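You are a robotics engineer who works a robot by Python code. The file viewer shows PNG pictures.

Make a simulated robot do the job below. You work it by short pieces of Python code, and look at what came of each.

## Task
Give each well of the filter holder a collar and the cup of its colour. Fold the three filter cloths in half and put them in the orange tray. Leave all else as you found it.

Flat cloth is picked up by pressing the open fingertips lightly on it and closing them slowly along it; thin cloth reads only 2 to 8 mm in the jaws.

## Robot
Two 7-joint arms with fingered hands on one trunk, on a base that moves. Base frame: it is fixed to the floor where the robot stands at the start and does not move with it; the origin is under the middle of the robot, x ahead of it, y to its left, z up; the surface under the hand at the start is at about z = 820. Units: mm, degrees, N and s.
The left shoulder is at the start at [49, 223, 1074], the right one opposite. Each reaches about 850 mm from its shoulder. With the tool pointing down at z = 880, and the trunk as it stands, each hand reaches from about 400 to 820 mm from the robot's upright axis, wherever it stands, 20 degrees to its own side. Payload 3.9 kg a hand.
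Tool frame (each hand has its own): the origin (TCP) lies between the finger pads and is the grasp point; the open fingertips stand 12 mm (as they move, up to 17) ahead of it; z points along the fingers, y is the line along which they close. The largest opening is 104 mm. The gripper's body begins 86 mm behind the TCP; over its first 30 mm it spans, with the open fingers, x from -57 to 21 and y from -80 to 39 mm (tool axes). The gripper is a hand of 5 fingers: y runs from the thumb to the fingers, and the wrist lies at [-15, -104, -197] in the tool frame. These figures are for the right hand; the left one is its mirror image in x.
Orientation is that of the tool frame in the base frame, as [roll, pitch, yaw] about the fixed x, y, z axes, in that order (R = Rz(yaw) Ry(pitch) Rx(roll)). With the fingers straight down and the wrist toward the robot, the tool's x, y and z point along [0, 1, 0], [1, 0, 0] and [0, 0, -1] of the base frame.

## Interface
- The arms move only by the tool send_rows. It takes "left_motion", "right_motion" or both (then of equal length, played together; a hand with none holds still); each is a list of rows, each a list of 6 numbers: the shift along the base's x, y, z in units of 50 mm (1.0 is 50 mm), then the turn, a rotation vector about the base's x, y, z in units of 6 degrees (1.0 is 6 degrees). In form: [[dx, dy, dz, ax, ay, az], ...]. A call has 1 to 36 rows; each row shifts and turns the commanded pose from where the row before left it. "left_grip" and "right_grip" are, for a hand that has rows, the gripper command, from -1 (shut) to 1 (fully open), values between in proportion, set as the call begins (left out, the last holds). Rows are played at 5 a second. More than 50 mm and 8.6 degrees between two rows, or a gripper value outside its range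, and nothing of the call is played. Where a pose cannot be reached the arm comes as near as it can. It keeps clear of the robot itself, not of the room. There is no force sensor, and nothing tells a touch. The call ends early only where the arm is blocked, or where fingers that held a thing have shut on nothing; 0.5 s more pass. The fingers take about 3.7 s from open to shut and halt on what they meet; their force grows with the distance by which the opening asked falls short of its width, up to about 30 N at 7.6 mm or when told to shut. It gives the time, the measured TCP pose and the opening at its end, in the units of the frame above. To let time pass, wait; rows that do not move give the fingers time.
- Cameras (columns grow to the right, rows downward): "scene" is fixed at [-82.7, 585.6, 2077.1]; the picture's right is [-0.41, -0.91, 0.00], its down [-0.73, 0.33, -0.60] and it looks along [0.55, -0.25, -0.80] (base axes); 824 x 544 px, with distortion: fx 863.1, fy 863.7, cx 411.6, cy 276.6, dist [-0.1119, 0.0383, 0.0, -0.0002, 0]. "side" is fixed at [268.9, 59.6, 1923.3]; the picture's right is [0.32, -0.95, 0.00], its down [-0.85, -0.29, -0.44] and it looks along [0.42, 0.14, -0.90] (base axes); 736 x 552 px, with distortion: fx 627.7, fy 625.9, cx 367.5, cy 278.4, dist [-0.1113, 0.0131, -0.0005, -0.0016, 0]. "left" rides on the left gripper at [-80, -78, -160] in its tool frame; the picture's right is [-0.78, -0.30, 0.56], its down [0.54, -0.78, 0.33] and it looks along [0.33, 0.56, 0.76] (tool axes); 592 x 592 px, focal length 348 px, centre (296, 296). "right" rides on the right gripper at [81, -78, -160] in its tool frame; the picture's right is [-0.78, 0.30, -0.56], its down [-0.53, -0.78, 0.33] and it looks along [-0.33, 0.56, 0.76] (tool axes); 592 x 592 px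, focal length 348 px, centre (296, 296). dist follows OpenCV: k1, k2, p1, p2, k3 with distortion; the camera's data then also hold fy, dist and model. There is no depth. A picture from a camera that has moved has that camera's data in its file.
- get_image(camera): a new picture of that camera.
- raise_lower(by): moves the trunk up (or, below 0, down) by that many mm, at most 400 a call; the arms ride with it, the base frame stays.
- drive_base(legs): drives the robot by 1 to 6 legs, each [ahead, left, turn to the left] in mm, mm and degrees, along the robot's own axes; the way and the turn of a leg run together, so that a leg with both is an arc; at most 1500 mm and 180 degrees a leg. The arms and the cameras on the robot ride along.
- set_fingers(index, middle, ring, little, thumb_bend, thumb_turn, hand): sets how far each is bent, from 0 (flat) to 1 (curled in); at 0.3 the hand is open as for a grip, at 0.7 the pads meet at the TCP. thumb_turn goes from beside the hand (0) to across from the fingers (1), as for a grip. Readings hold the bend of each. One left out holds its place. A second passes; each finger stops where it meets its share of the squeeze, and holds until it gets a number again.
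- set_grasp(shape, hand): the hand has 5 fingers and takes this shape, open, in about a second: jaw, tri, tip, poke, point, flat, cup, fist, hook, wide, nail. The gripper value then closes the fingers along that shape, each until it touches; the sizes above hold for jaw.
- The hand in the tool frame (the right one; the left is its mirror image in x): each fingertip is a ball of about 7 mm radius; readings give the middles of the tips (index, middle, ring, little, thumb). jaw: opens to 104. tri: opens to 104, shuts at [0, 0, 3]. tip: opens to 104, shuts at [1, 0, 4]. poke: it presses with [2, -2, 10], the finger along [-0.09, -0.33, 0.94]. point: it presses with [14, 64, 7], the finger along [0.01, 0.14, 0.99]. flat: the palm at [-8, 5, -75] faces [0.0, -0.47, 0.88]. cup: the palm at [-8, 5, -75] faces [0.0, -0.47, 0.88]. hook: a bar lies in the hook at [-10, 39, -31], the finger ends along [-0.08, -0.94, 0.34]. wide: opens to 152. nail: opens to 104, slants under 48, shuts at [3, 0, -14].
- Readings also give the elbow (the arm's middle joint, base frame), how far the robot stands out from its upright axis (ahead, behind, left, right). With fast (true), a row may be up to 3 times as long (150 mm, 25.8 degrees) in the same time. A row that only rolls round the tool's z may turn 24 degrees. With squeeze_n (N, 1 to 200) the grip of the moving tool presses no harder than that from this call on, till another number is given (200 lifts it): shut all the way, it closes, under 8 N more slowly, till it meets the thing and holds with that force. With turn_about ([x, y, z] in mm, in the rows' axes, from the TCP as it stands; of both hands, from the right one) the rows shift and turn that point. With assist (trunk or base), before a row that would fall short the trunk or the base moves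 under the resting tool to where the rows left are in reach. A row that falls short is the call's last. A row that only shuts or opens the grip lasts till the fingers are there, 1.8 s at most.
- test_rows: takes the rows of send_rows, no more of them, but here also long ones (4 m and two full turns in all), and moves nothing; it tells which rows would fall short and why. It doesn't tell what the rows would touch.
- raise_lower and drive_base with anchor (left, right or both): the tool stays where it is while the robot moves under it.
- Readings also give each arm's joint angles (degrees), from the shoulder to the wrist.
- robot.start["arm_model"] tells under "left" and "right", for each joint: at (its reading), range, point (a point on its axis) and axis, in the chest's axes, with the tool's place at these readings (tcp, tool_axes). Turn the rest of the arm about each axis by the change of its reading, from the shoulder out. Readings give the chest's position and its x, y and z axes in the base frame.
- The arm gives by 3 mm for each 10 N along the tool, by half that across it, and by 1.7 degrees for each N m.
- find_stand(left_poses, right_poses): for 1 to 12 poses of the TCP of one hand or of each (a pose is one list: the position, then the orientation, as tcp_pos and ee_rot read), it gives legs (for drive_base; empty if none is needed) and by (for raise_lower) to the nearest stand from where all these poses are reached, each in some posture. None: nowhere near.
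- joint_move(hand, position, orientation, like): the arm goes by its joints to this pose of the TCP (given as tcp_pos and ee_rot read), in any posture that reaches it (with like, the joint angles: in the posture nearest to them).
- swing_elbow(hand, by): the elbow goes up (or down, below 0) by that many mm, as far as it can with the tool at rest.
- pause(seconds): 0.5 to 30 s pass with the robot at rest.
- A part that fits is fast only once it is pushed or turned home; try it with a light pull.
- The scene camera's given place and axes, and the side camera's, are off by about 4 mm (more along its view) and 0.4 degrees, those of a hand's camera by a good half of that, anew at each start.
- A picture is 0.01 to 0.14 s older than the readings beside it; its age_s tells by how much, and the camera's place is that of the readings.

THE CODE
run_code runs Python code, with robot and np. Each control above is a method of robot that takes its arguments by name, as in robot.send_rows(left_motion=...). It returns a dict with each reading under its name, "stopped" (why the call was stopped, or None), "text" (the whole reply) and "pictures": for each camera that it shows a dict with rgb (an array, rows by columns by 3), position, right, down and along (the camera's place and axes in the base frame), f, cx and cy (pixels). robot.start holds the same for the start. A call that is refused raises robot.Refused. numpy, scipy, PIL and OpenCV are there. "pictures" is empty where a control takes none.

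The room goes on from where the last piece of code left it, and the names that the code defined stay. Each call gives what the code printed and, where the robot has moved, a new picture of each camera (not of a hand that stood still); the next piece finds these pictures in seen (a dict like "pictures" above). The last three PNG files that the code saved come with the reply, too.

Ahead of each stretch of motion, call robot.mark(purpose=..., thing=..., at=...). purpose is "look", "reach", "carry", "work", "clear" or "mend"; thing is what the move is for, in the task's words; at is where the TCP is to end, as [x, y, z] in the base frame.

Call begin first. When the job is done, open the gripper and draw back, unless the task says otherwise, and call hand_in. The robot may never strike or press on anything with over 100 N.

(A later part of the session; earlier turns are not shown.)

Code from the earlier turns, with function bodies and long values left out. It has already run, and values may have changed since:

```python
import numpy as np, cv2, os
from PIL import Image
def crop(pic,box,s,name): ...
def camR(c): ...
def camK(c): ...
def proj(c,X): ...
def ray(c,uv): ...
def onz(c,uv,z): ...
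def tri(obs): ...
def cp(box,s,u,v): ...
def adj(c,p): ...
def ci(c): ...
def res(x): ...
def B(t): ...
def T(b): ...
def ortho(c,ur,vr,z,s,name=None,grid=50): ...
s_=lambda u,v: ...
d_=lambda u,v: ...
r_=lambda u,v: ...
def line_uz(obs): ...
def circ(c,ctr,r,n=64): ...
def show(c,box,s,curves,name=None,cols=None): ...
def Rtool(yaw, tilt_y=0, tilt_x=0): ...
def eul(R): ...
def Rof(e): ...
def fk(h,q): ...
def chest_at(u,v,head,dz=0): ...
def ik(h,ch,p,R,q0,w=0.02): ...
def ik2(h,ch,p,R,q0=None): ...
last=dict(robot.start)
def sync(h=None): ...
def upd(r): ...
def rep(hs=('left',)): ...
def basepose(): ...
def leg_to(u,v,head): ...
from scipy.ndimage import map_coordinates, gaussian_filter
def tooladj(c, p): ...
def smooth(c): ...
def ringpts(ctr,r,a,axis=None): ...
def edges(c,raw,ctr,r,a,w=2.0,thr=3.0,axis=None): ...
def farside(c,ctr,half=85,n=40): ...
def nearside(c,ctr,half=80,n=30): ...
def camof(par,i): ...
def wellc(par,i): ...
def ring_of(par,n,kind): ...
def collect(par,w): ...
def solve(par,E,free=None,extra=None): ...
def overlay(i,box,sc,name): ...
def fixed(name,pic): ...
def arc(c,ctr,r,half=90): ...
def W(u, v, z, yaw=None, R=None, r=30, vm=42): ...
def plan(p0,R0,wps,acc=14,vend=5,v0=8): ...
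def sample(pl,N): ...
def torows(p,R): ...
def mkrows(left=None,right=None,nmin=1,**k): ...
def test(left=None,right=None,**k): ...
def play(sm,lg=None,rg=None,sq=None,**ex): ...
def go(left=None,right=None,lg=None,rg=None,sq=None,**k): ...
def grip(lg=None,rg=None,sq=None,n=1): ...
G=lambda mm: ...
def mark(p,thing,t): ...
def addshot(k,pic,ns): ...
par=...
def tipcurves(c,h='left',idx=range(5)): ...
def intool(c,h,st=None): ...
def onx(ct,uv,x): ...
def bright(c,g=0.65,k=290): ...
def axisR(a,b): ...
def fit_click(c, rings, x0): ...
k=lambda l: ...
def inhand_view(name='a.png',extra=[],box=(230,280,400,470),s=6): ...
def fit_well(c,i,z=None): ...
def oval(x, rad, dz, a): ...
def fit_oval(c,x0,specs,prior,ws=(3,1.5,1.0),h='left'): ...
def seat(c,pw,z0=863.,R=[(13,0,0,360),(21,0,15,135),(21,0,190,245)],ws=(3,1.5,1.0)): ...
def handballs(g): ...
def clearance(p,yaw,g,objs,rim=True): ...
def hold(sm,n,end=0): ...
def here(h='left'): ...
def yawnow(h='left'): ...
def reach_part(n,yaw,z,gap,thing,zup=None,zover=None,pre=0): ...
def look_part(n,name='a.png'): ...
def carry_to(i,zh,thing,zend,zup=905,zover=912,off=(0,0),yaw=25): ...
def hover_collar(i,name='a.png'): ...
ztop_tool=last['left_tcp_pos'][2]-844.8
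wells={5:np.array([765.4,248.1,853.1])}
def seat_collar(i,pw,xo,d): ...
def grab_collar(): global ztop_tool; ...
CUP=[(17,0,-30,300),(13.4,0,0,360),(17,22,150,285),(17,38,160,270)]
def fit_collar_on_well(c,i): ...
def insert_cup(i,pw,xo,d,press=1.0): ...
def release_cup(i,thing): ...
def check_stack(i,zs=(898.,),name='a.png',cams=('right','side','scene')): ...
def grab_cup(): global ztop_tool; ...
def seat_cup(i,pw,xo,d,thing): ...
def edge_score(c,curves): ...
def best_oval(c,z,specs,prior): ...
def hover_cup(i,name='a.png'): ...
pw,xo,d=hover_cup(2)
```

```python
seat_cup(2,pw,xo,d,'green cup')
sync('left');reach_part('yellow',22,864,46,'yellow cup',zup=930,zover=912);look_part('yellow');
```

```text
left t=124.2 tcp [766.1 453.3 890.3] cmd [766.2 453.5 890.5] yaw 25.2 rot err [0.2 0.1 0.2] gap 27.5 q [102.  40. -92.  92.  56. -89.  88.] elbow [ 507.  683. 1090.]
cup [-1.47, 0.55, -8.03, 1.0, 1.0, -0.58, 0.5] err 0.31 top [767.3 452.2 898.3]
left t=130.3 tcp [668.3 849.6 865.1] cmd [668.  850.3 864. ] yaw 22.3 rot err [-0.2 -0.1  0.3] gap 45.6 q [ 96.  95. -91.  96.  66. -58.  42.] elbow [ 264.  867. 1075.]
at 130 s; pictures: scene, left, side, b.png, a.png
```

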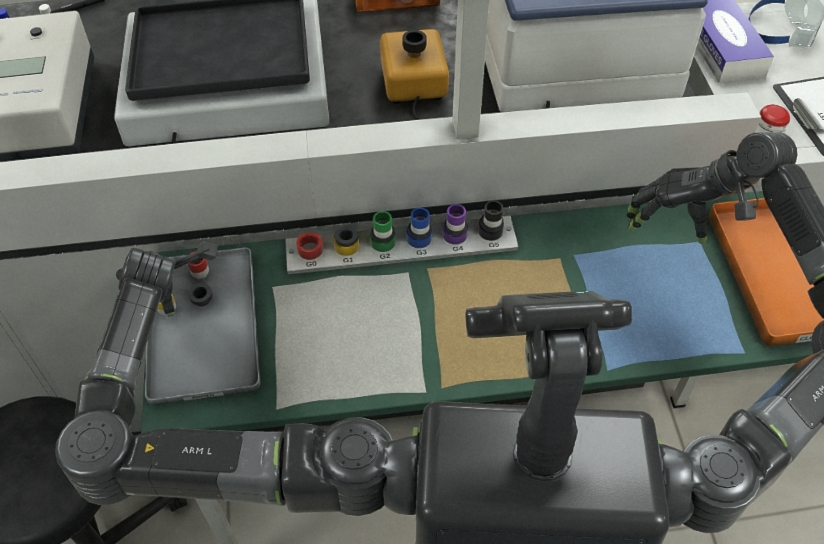

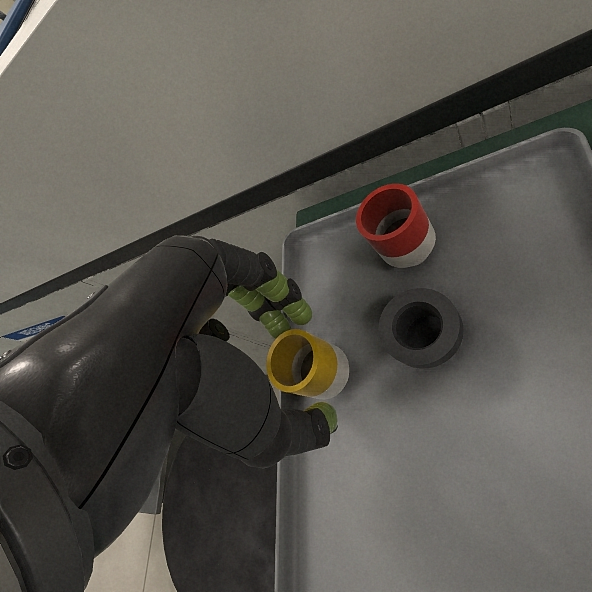

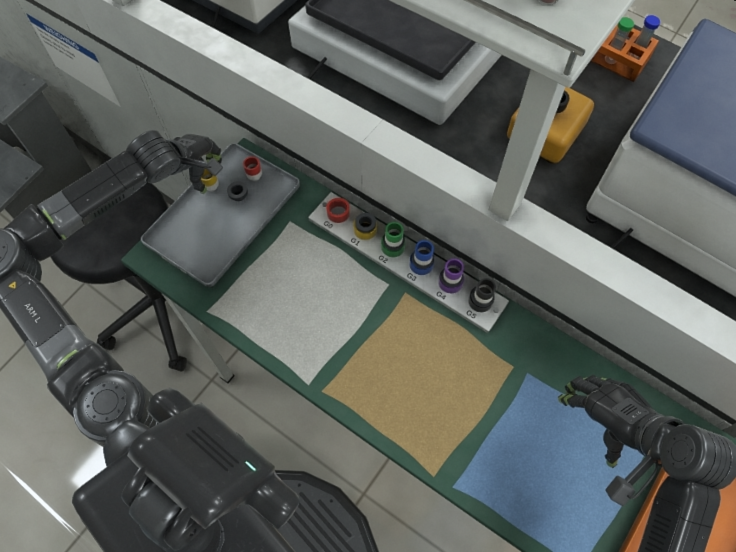

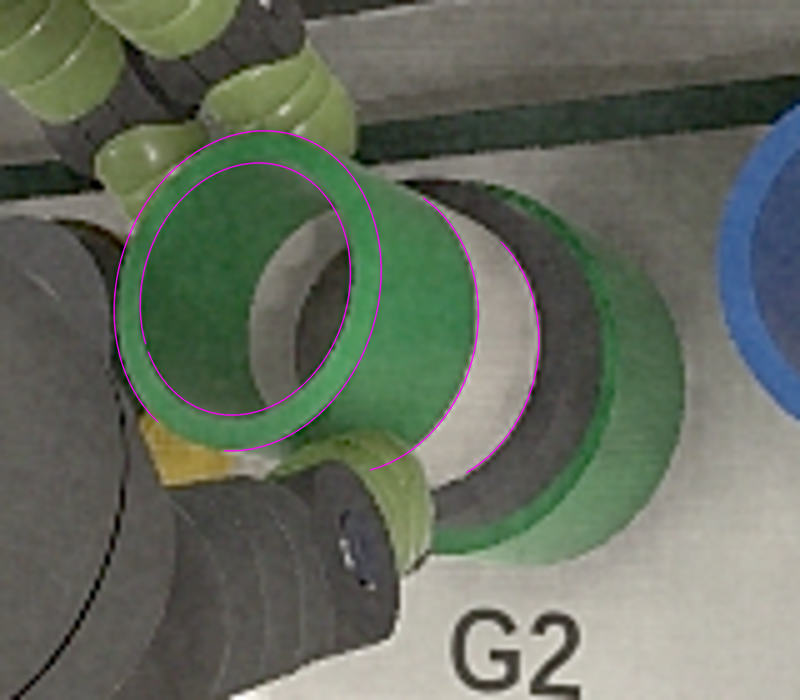

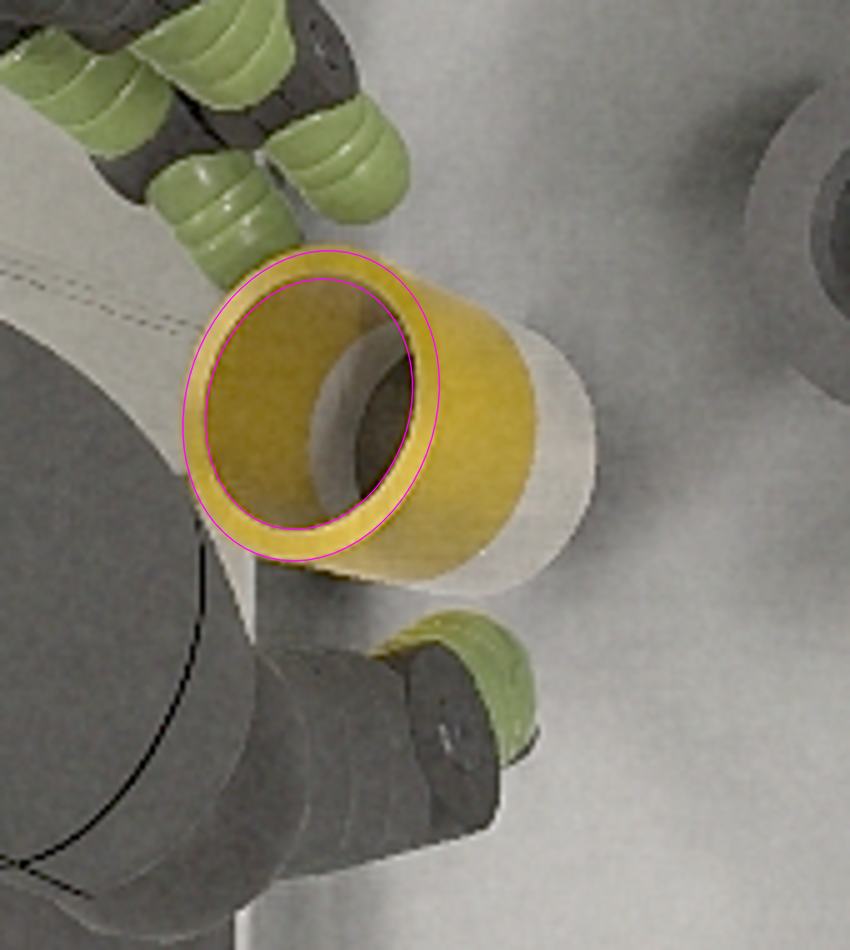

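```python
grab_cup()
carry_to(1,911,'yellow cup',892,zup=925,zover=928,off=(0.3,-1.0))
pw,xo,d=hover_cup(1)
```

```text
gap 28.9 [[-8.1, 20.8, 4.1], [8.7, 20.2, 3.7], [24.3, -6.8, -59.8], [36.0, -6.9, -64.6], [-0.5, -22.1, 3.1]]
left t=135.8 tcp [767.  519.6 912.1] cmd [766.9 519.4 911. ] yaw 25.0 rot err [-0.3 -0.3  0. ] gap 26.2 q [103.  50. -91.  95.  57. -86.  82.] elbow [ 478.  731. 1096.]
collar [767.5 519.5 863.1] (well [767.  520.1 853.1] ) err 0.16 n=73 | cup [1.91, -0.57, -7.22, 1.0, 1.0, -0.05, 1.96] err 0.37 | bottom [765.3 522.5 869.3] shift [ 2.2 -3. ]
at 136 s; pictures: scene, left, side, a.png
```

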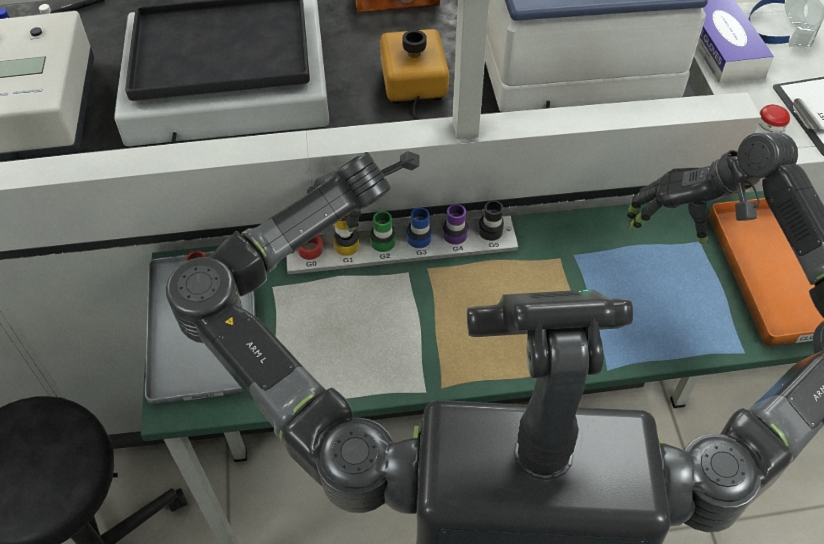

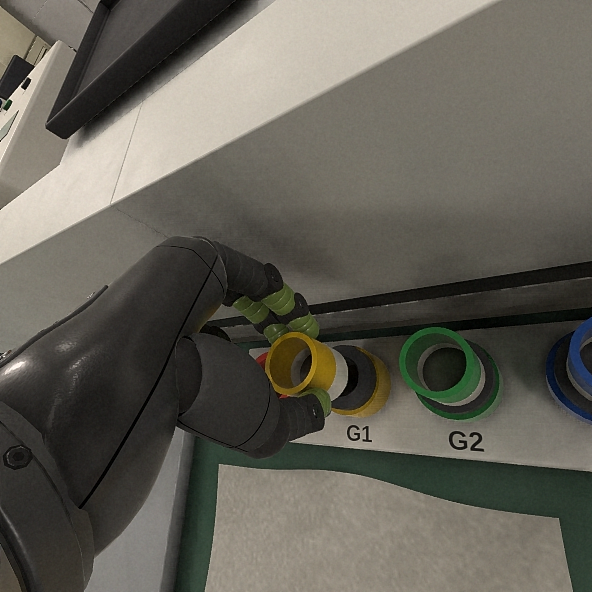

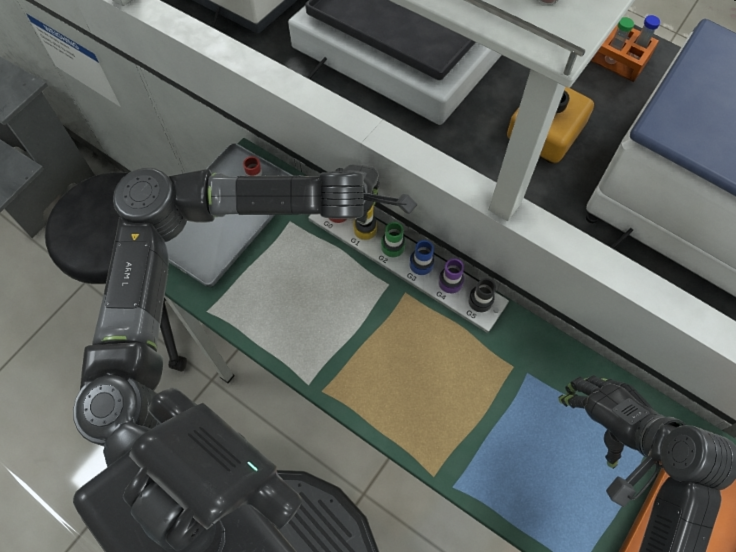

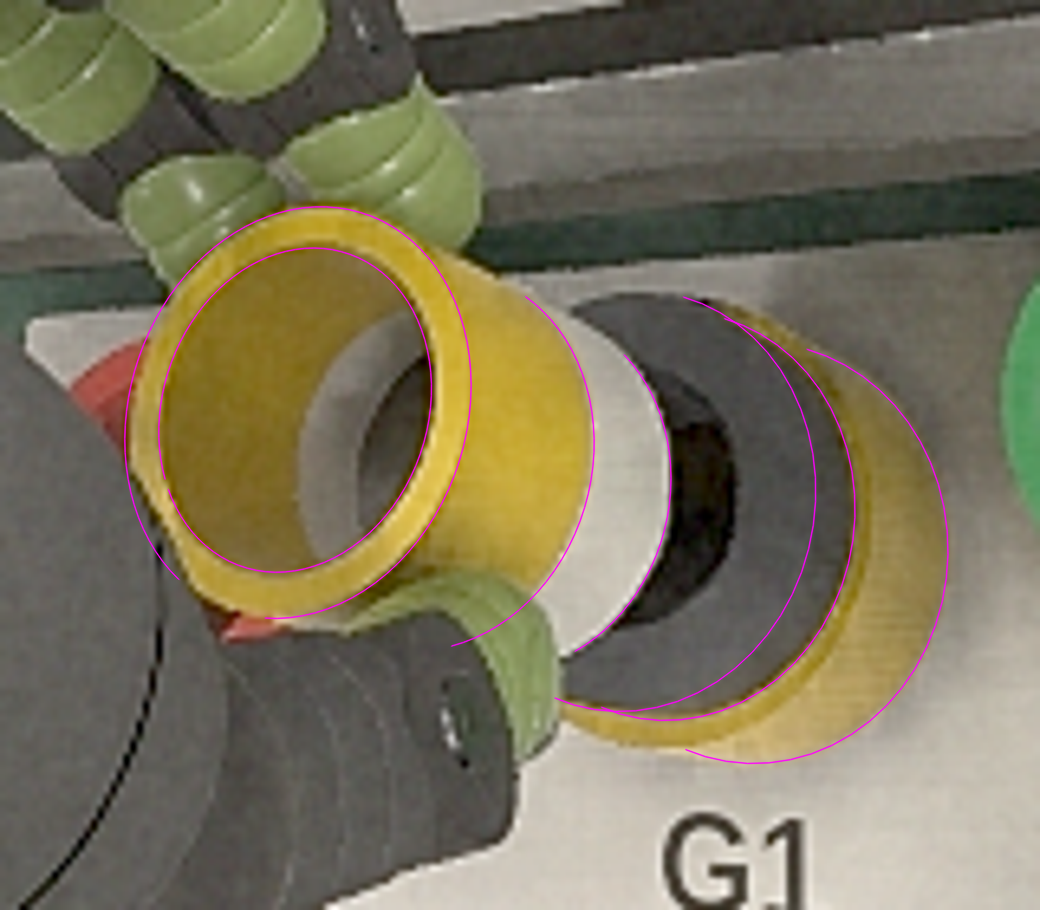

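```python
seat_cup(1,pw,xo,d*0.9,'yellow cup')
print(clearance([*par['c0'],845.3],56,50,{'red':(par['red'],17,872.5)}))
sync('left');reach_part('c0',56,845.3,50,'collar',zup=930,zover=912);look_part('c0');
```

```text
left t=137.2 tcp [768.9 516.8 891.7] cmd [769.  516.8 891.7] yaw 25.5 rot err [-0.   0.1  0.5] gap 26.6 q [101.  49. -92.  94.  56. -85.  83.] elbow [ 482.  727. 1088.]
cup [2.92, -0.79, -6.06, 1.01, 1.01, -1.99, 1.36] err 0.31 top [766.9 519.1 897.8]
(np.float64(10.274583183263992), 'red')
left t=142.6 tcp [685.7 790.1 845.8] cmd [685.6 789.8 845.3] yaw 55.8 rot err [ 0.2  0.1 -0.2] gap 49.5 q [ 96.  81. -93. 100.  52. -83.  89.] elbow [ 342.  844. 1072.]
at 143 s; pictures: scene, left, side, b.png, a.png
```

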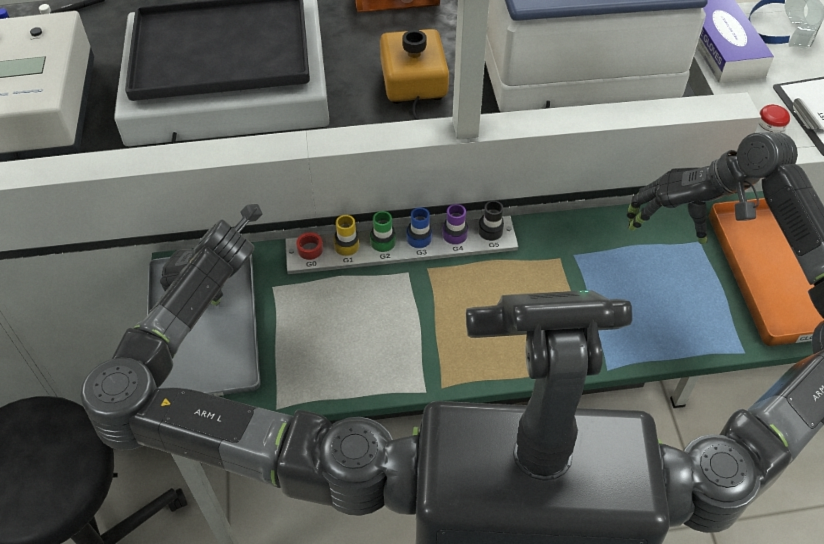

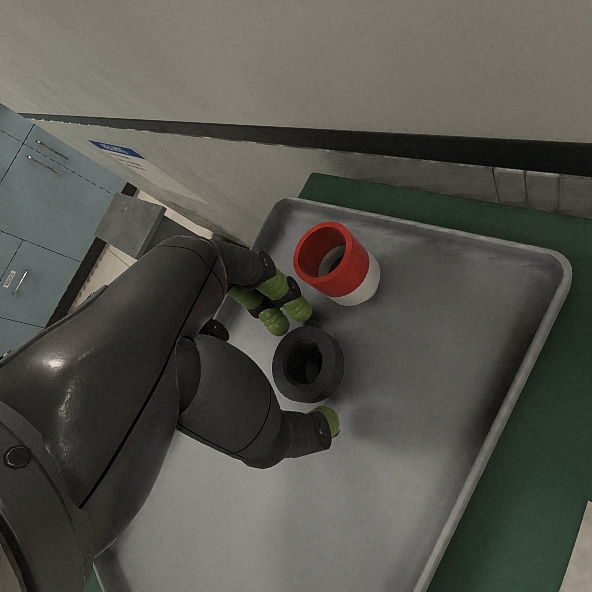

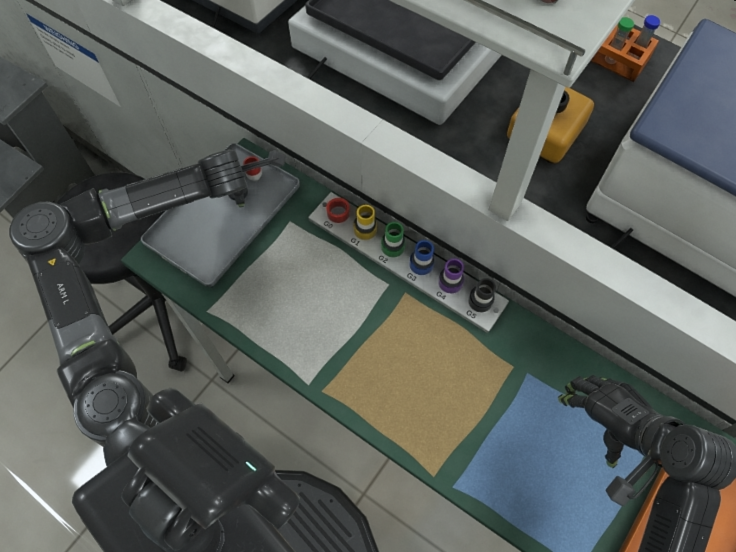

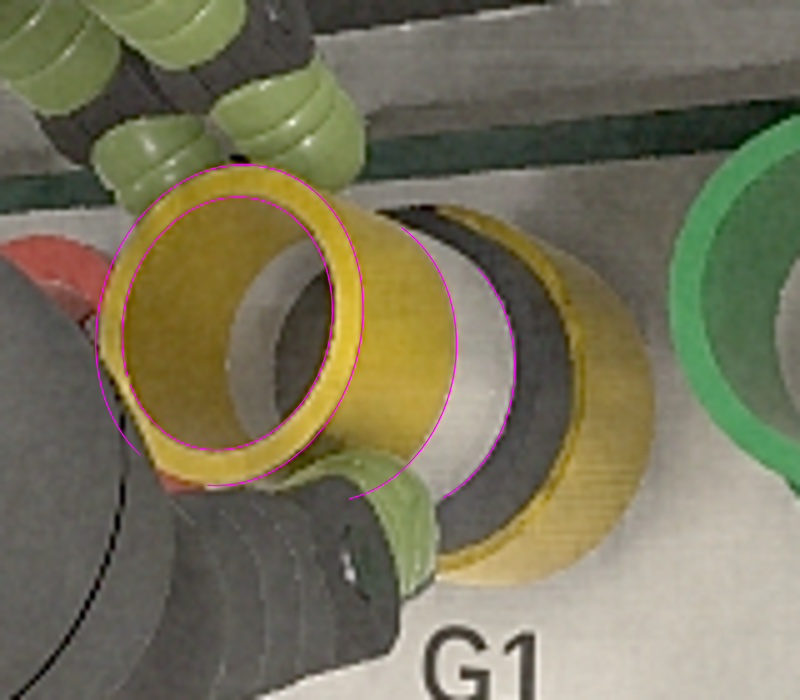

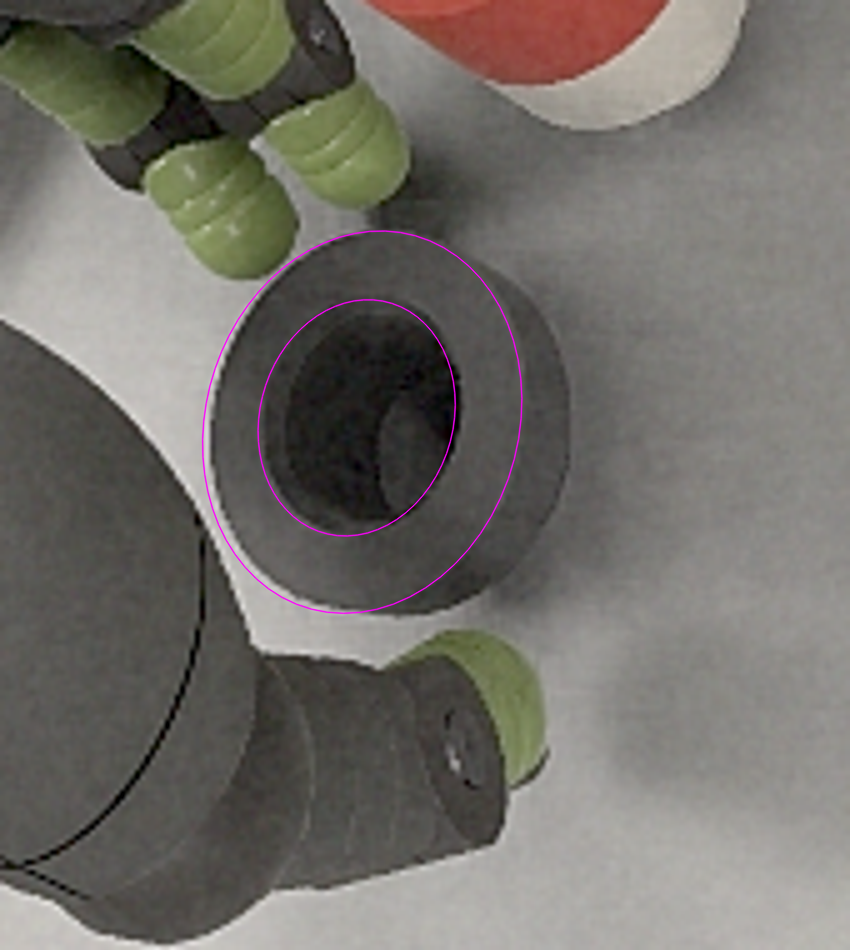

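```python
grab_collar()
carry_to(0,882,'collar',864.5,off=(1.5,0.0),zup=912,zover=908)
pw,xo,d=hover_collar(0)
```

```text
gap 37.1
left t=146.7 tcp [767.3 587.9 882.4] cmd [768.4 588.4 882. ] yaw 24.9 rot err [ 0.1  0.1 -0.1] gap 36.9 q [100.  58. -92.  95.  56. -80.  76.] elbow [ 448.  769. 1082.]
well [767.3 588.  853.1] (model [766.9 588.4 853.1] ) err 0.21 n=79 | collar [-0.15, 0.08, 0.98, 0.96, 1.0, 2.45, 0.72] err 0.13 | shift [0.9 0.3]
at 147 s; pictures: scene, left, side, a.png
```

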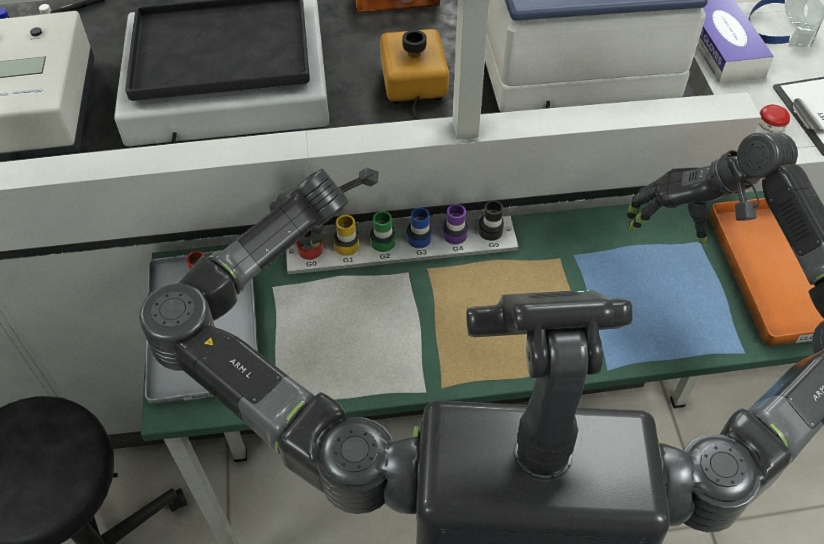

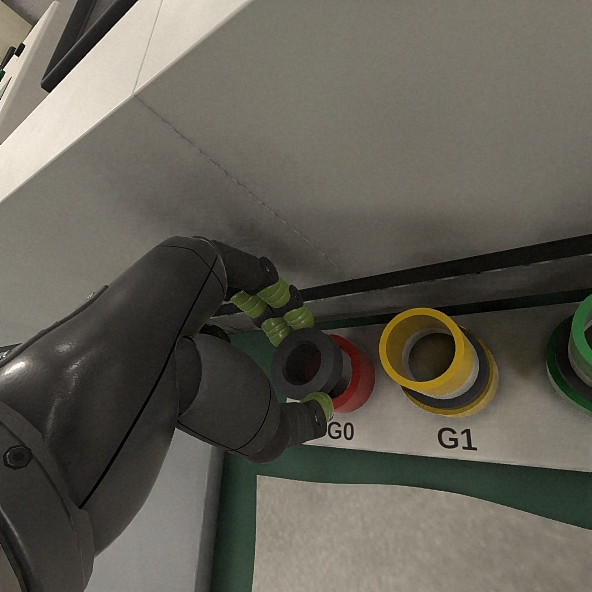

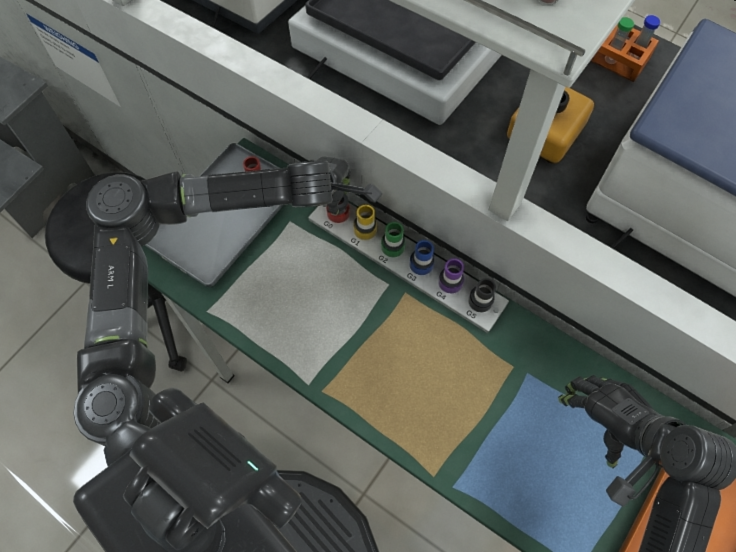

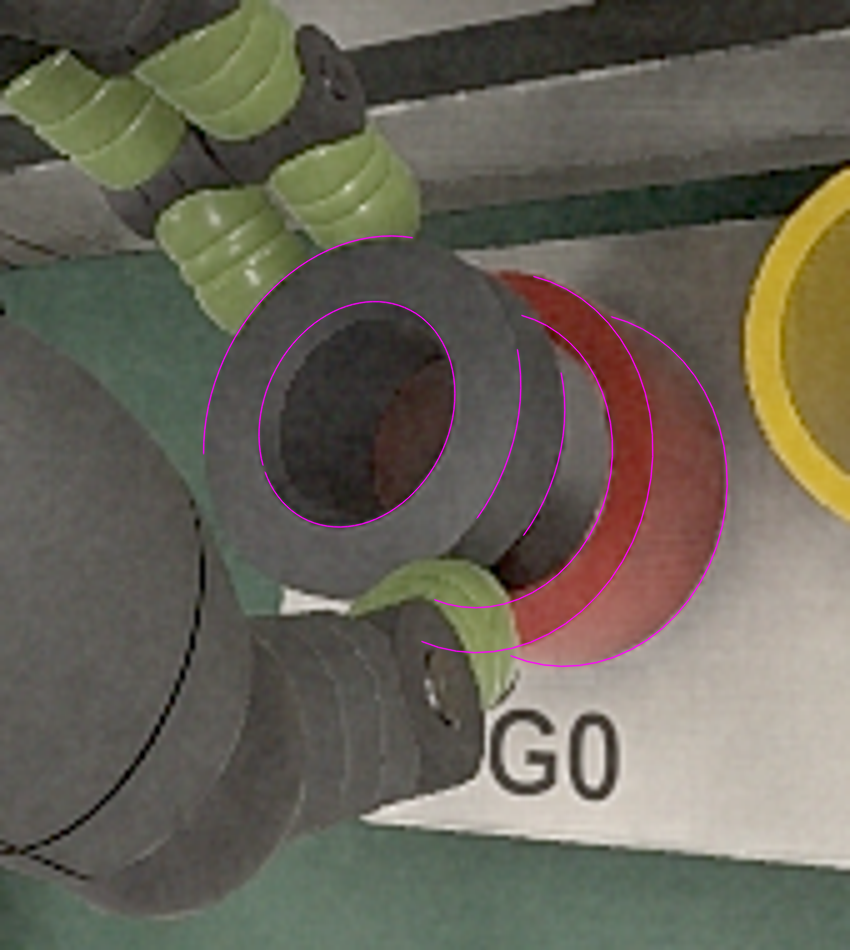

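```python
seat_collar(0,pw,xo,d*0.8)
sync('left');reach_part('red',25,864,46,'red cup',zup=902,zover=910);look_part('red');
```

```text
left t=147.8 tcp [768.2 588.6 864.8] cmd [768.  588.2 863.7] yaw 24.9 rot err [ 0.2  0.  -0.1] gap 35.9 q [ 98.  58. -93.  95.  54. -78.  78.] elbow [ 449.  769. 1075.]
left t=153.2 tcp [742.  792.7 864.4] cmd [741.8 792.5 864. ] yaw 24.9 rot err [-0.1 -0.2 -0.1] gap 45.6 q [ 95.  80. -89.  88.  61. -63.  51.] elbow [ 346.  842. 1072.]
at 153 s; pictures: scene, left, side, b.png, a.png
```

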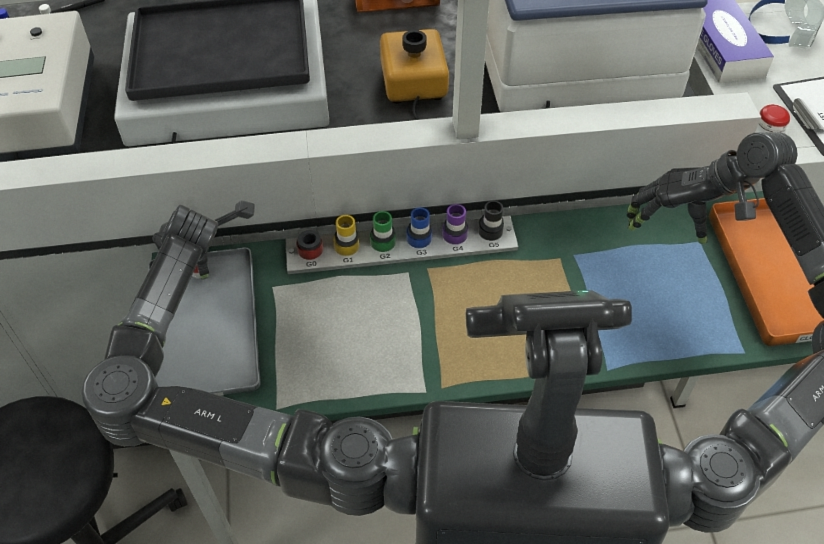

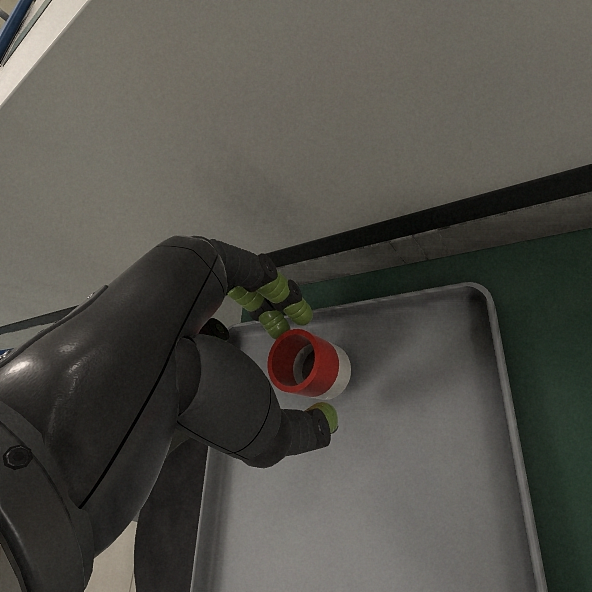

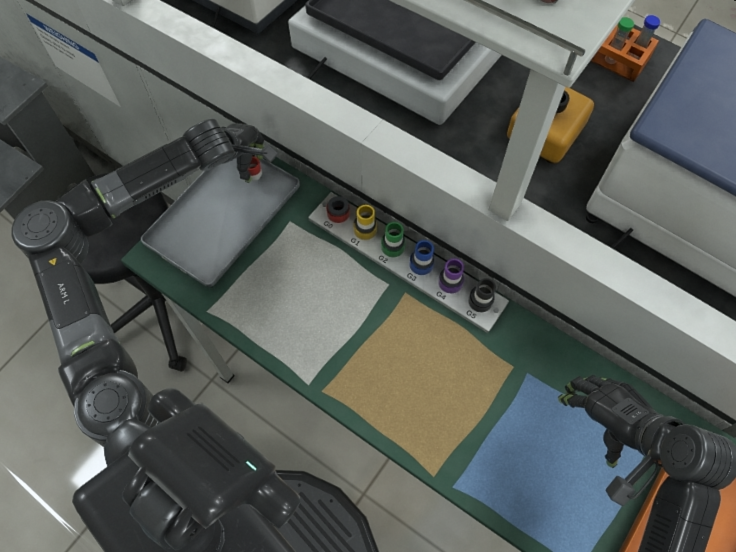

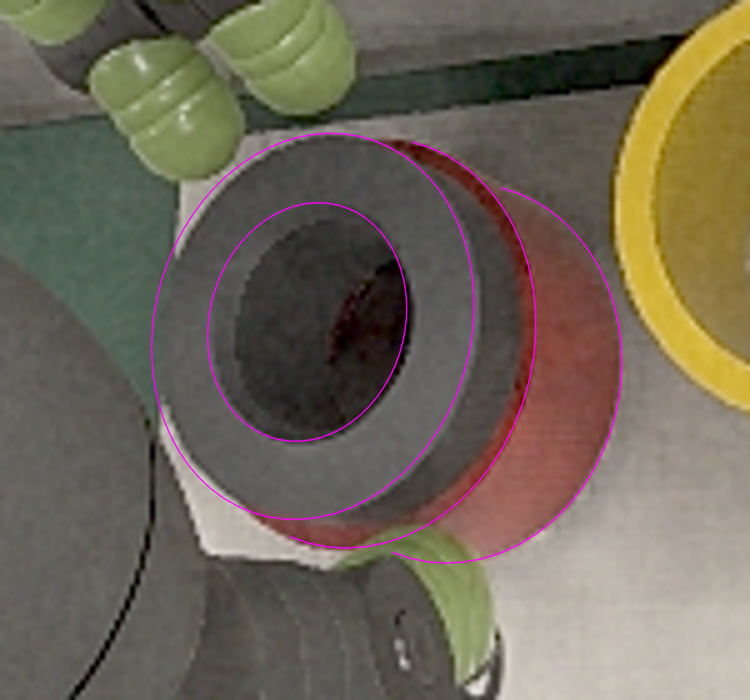

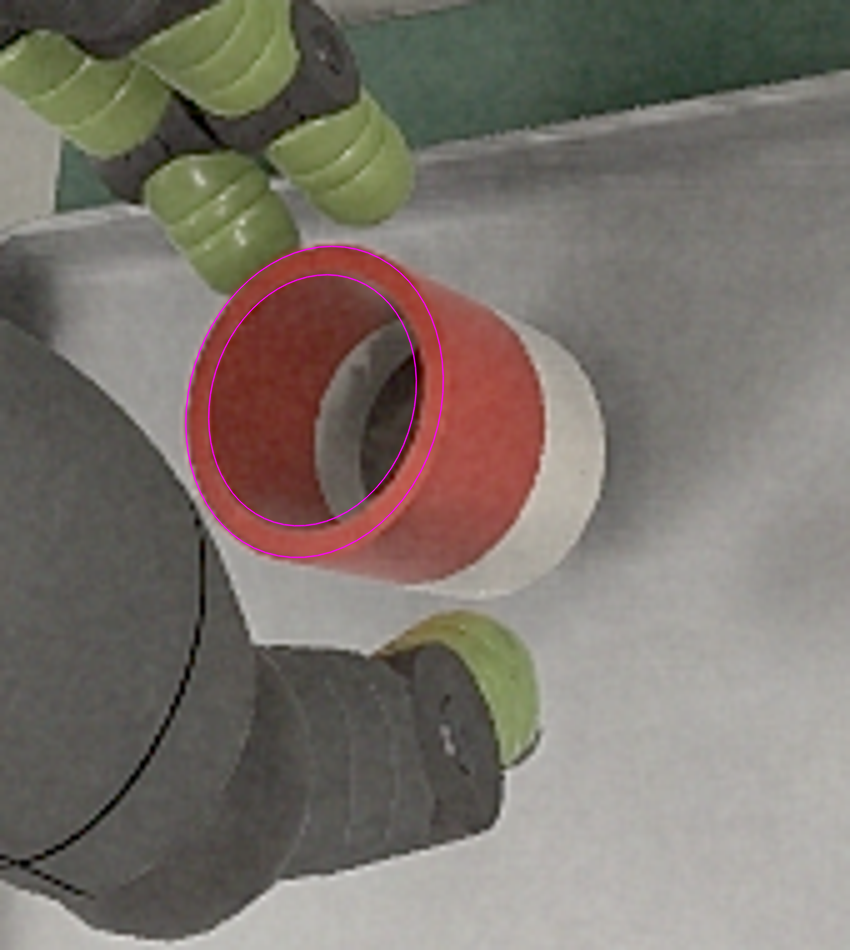

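```python
grab_cup()
carry_to(0,911,'red cup',892,zup=918,zover=928,off=(0.3,-0.8))
pw,xo,d=hover_cup(0)
```

```text
gap 28.1 [[-9.4, 19.8, 3.9], [9.0, 20.3, 3.3], [25.6, -7.1, -61.6], [35.6, -8.5, -67.2], [-0.2, -22.1, 2.6]]
left t=157.3 tcp [767.1 586.8 912.2] cmd [767.2 587.6 911. ] yaw 24.9 rot err [-0.1 -0.3 -0.1] gap 28.4 q [103.  58. -91.  95.  57. -82.  75.] elbow [ 448.  769. 1092.]
collar [767.4 587.3 863.1] (well [767.3 588.  853.1] ) err 0.16 n=79 | cup [0.65, 0.2, -7.51, 1.0, 1.0, -0.23, -0.47] err 0.33 | bottom [767.5 587.2 869.7] shift [-0.2  0.1]
at 157 s; pictures: scene, left, side, a.png
```

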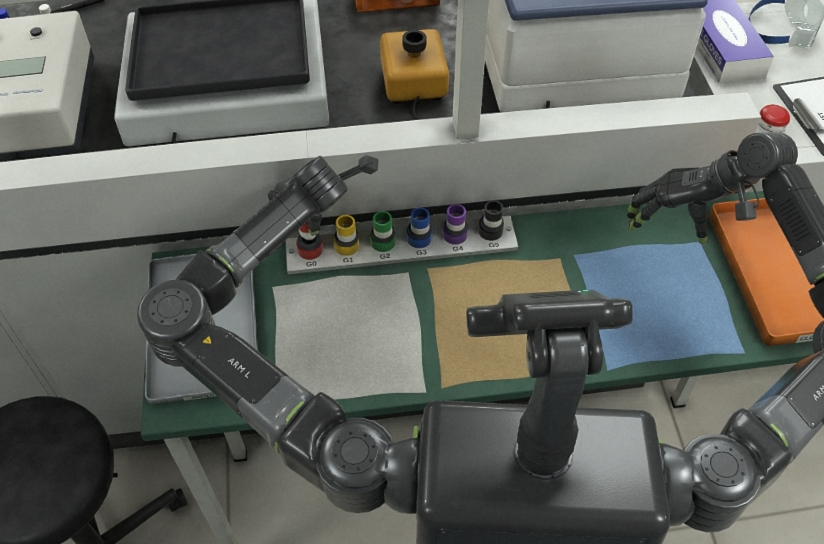

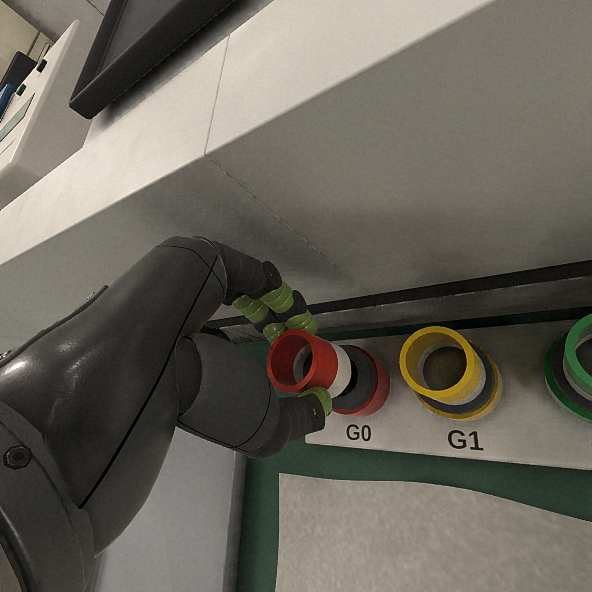

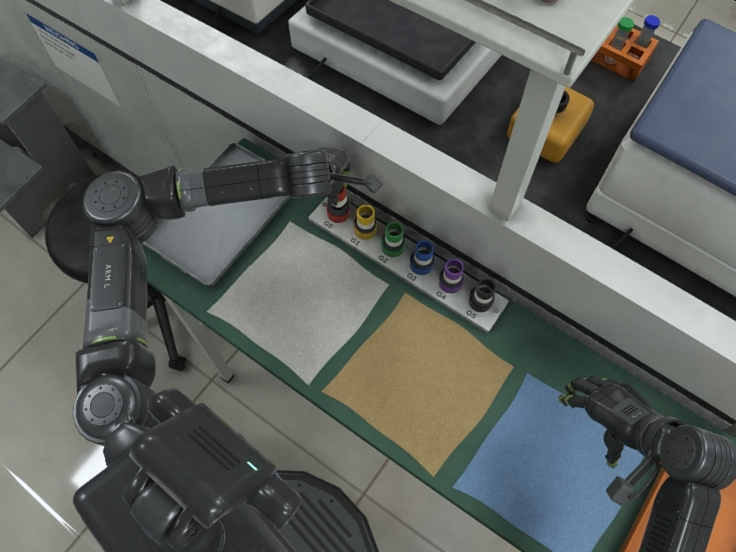

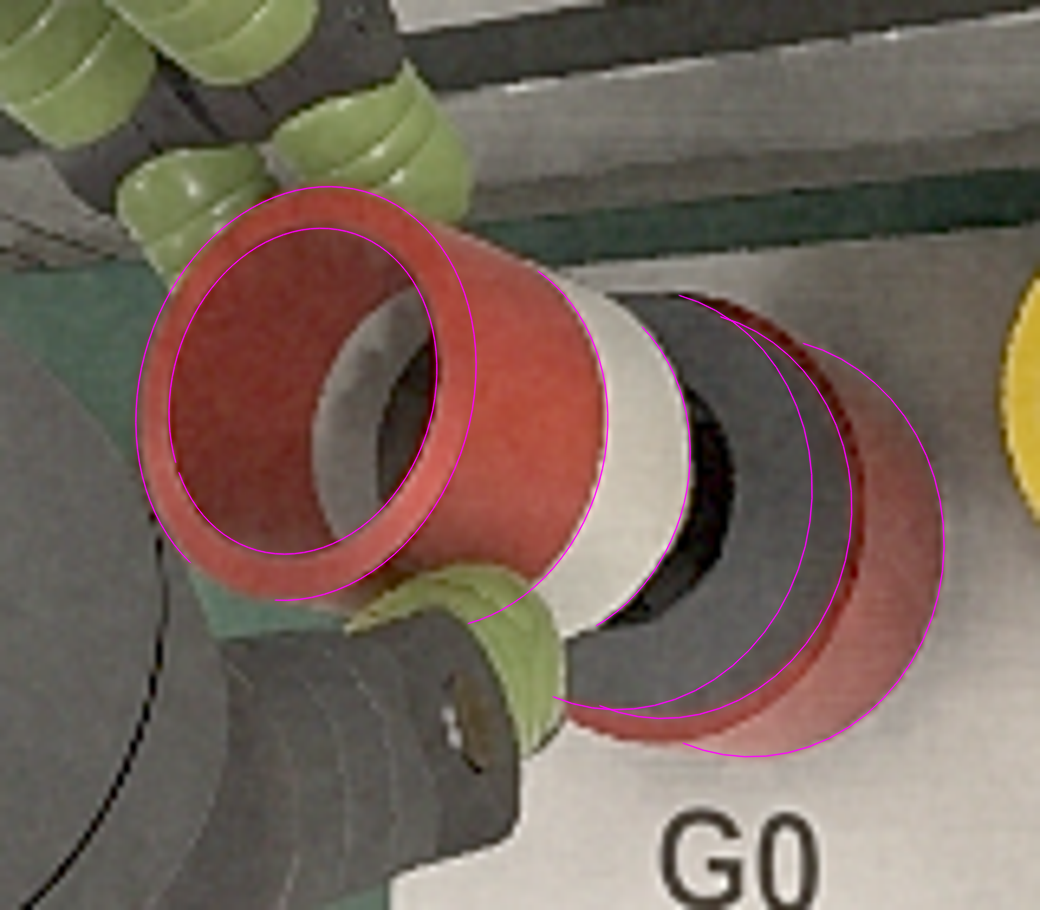

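```python
seat_cup(0,pw,xo,d,'red cup')
def snap(k): return fixed(k,robot.get_image(camera=k)['pictures'][k])
Sx,Dx,Rx=snap('scene'),snap('side'),snap('right')
crop(bright(Sx,0.8,270),(280,180,530,280),5.5,'a.png')
crop(bright(Rx,0.8,270),(270,0,400,240),5,'b.png')
im=np.hstack([ortho(c,(400,830),(-420,160),820,1.3) for c in (Sx,Dx)]);Image.fromarray(im).save('c.png')
```

```text
left t=158.6 tcp [767.2 587.  891.2] cmd [766.9 586.9 891.4] yaw 24.9 rot err [ 0.2  0.2 -0.1] gap 28.5 q [101.  58. -91.  95.  56. -81.  76.] elbow [ 449.  769. 1085.]
cup [0.55, 0.39, -6.23, 1.01, 1.01, -1.48, 1.43] err 0.29 top [767.4 587.6 897.4]
at 161 s; pictures: scene, left, side, a.png, b.png, c.png
```

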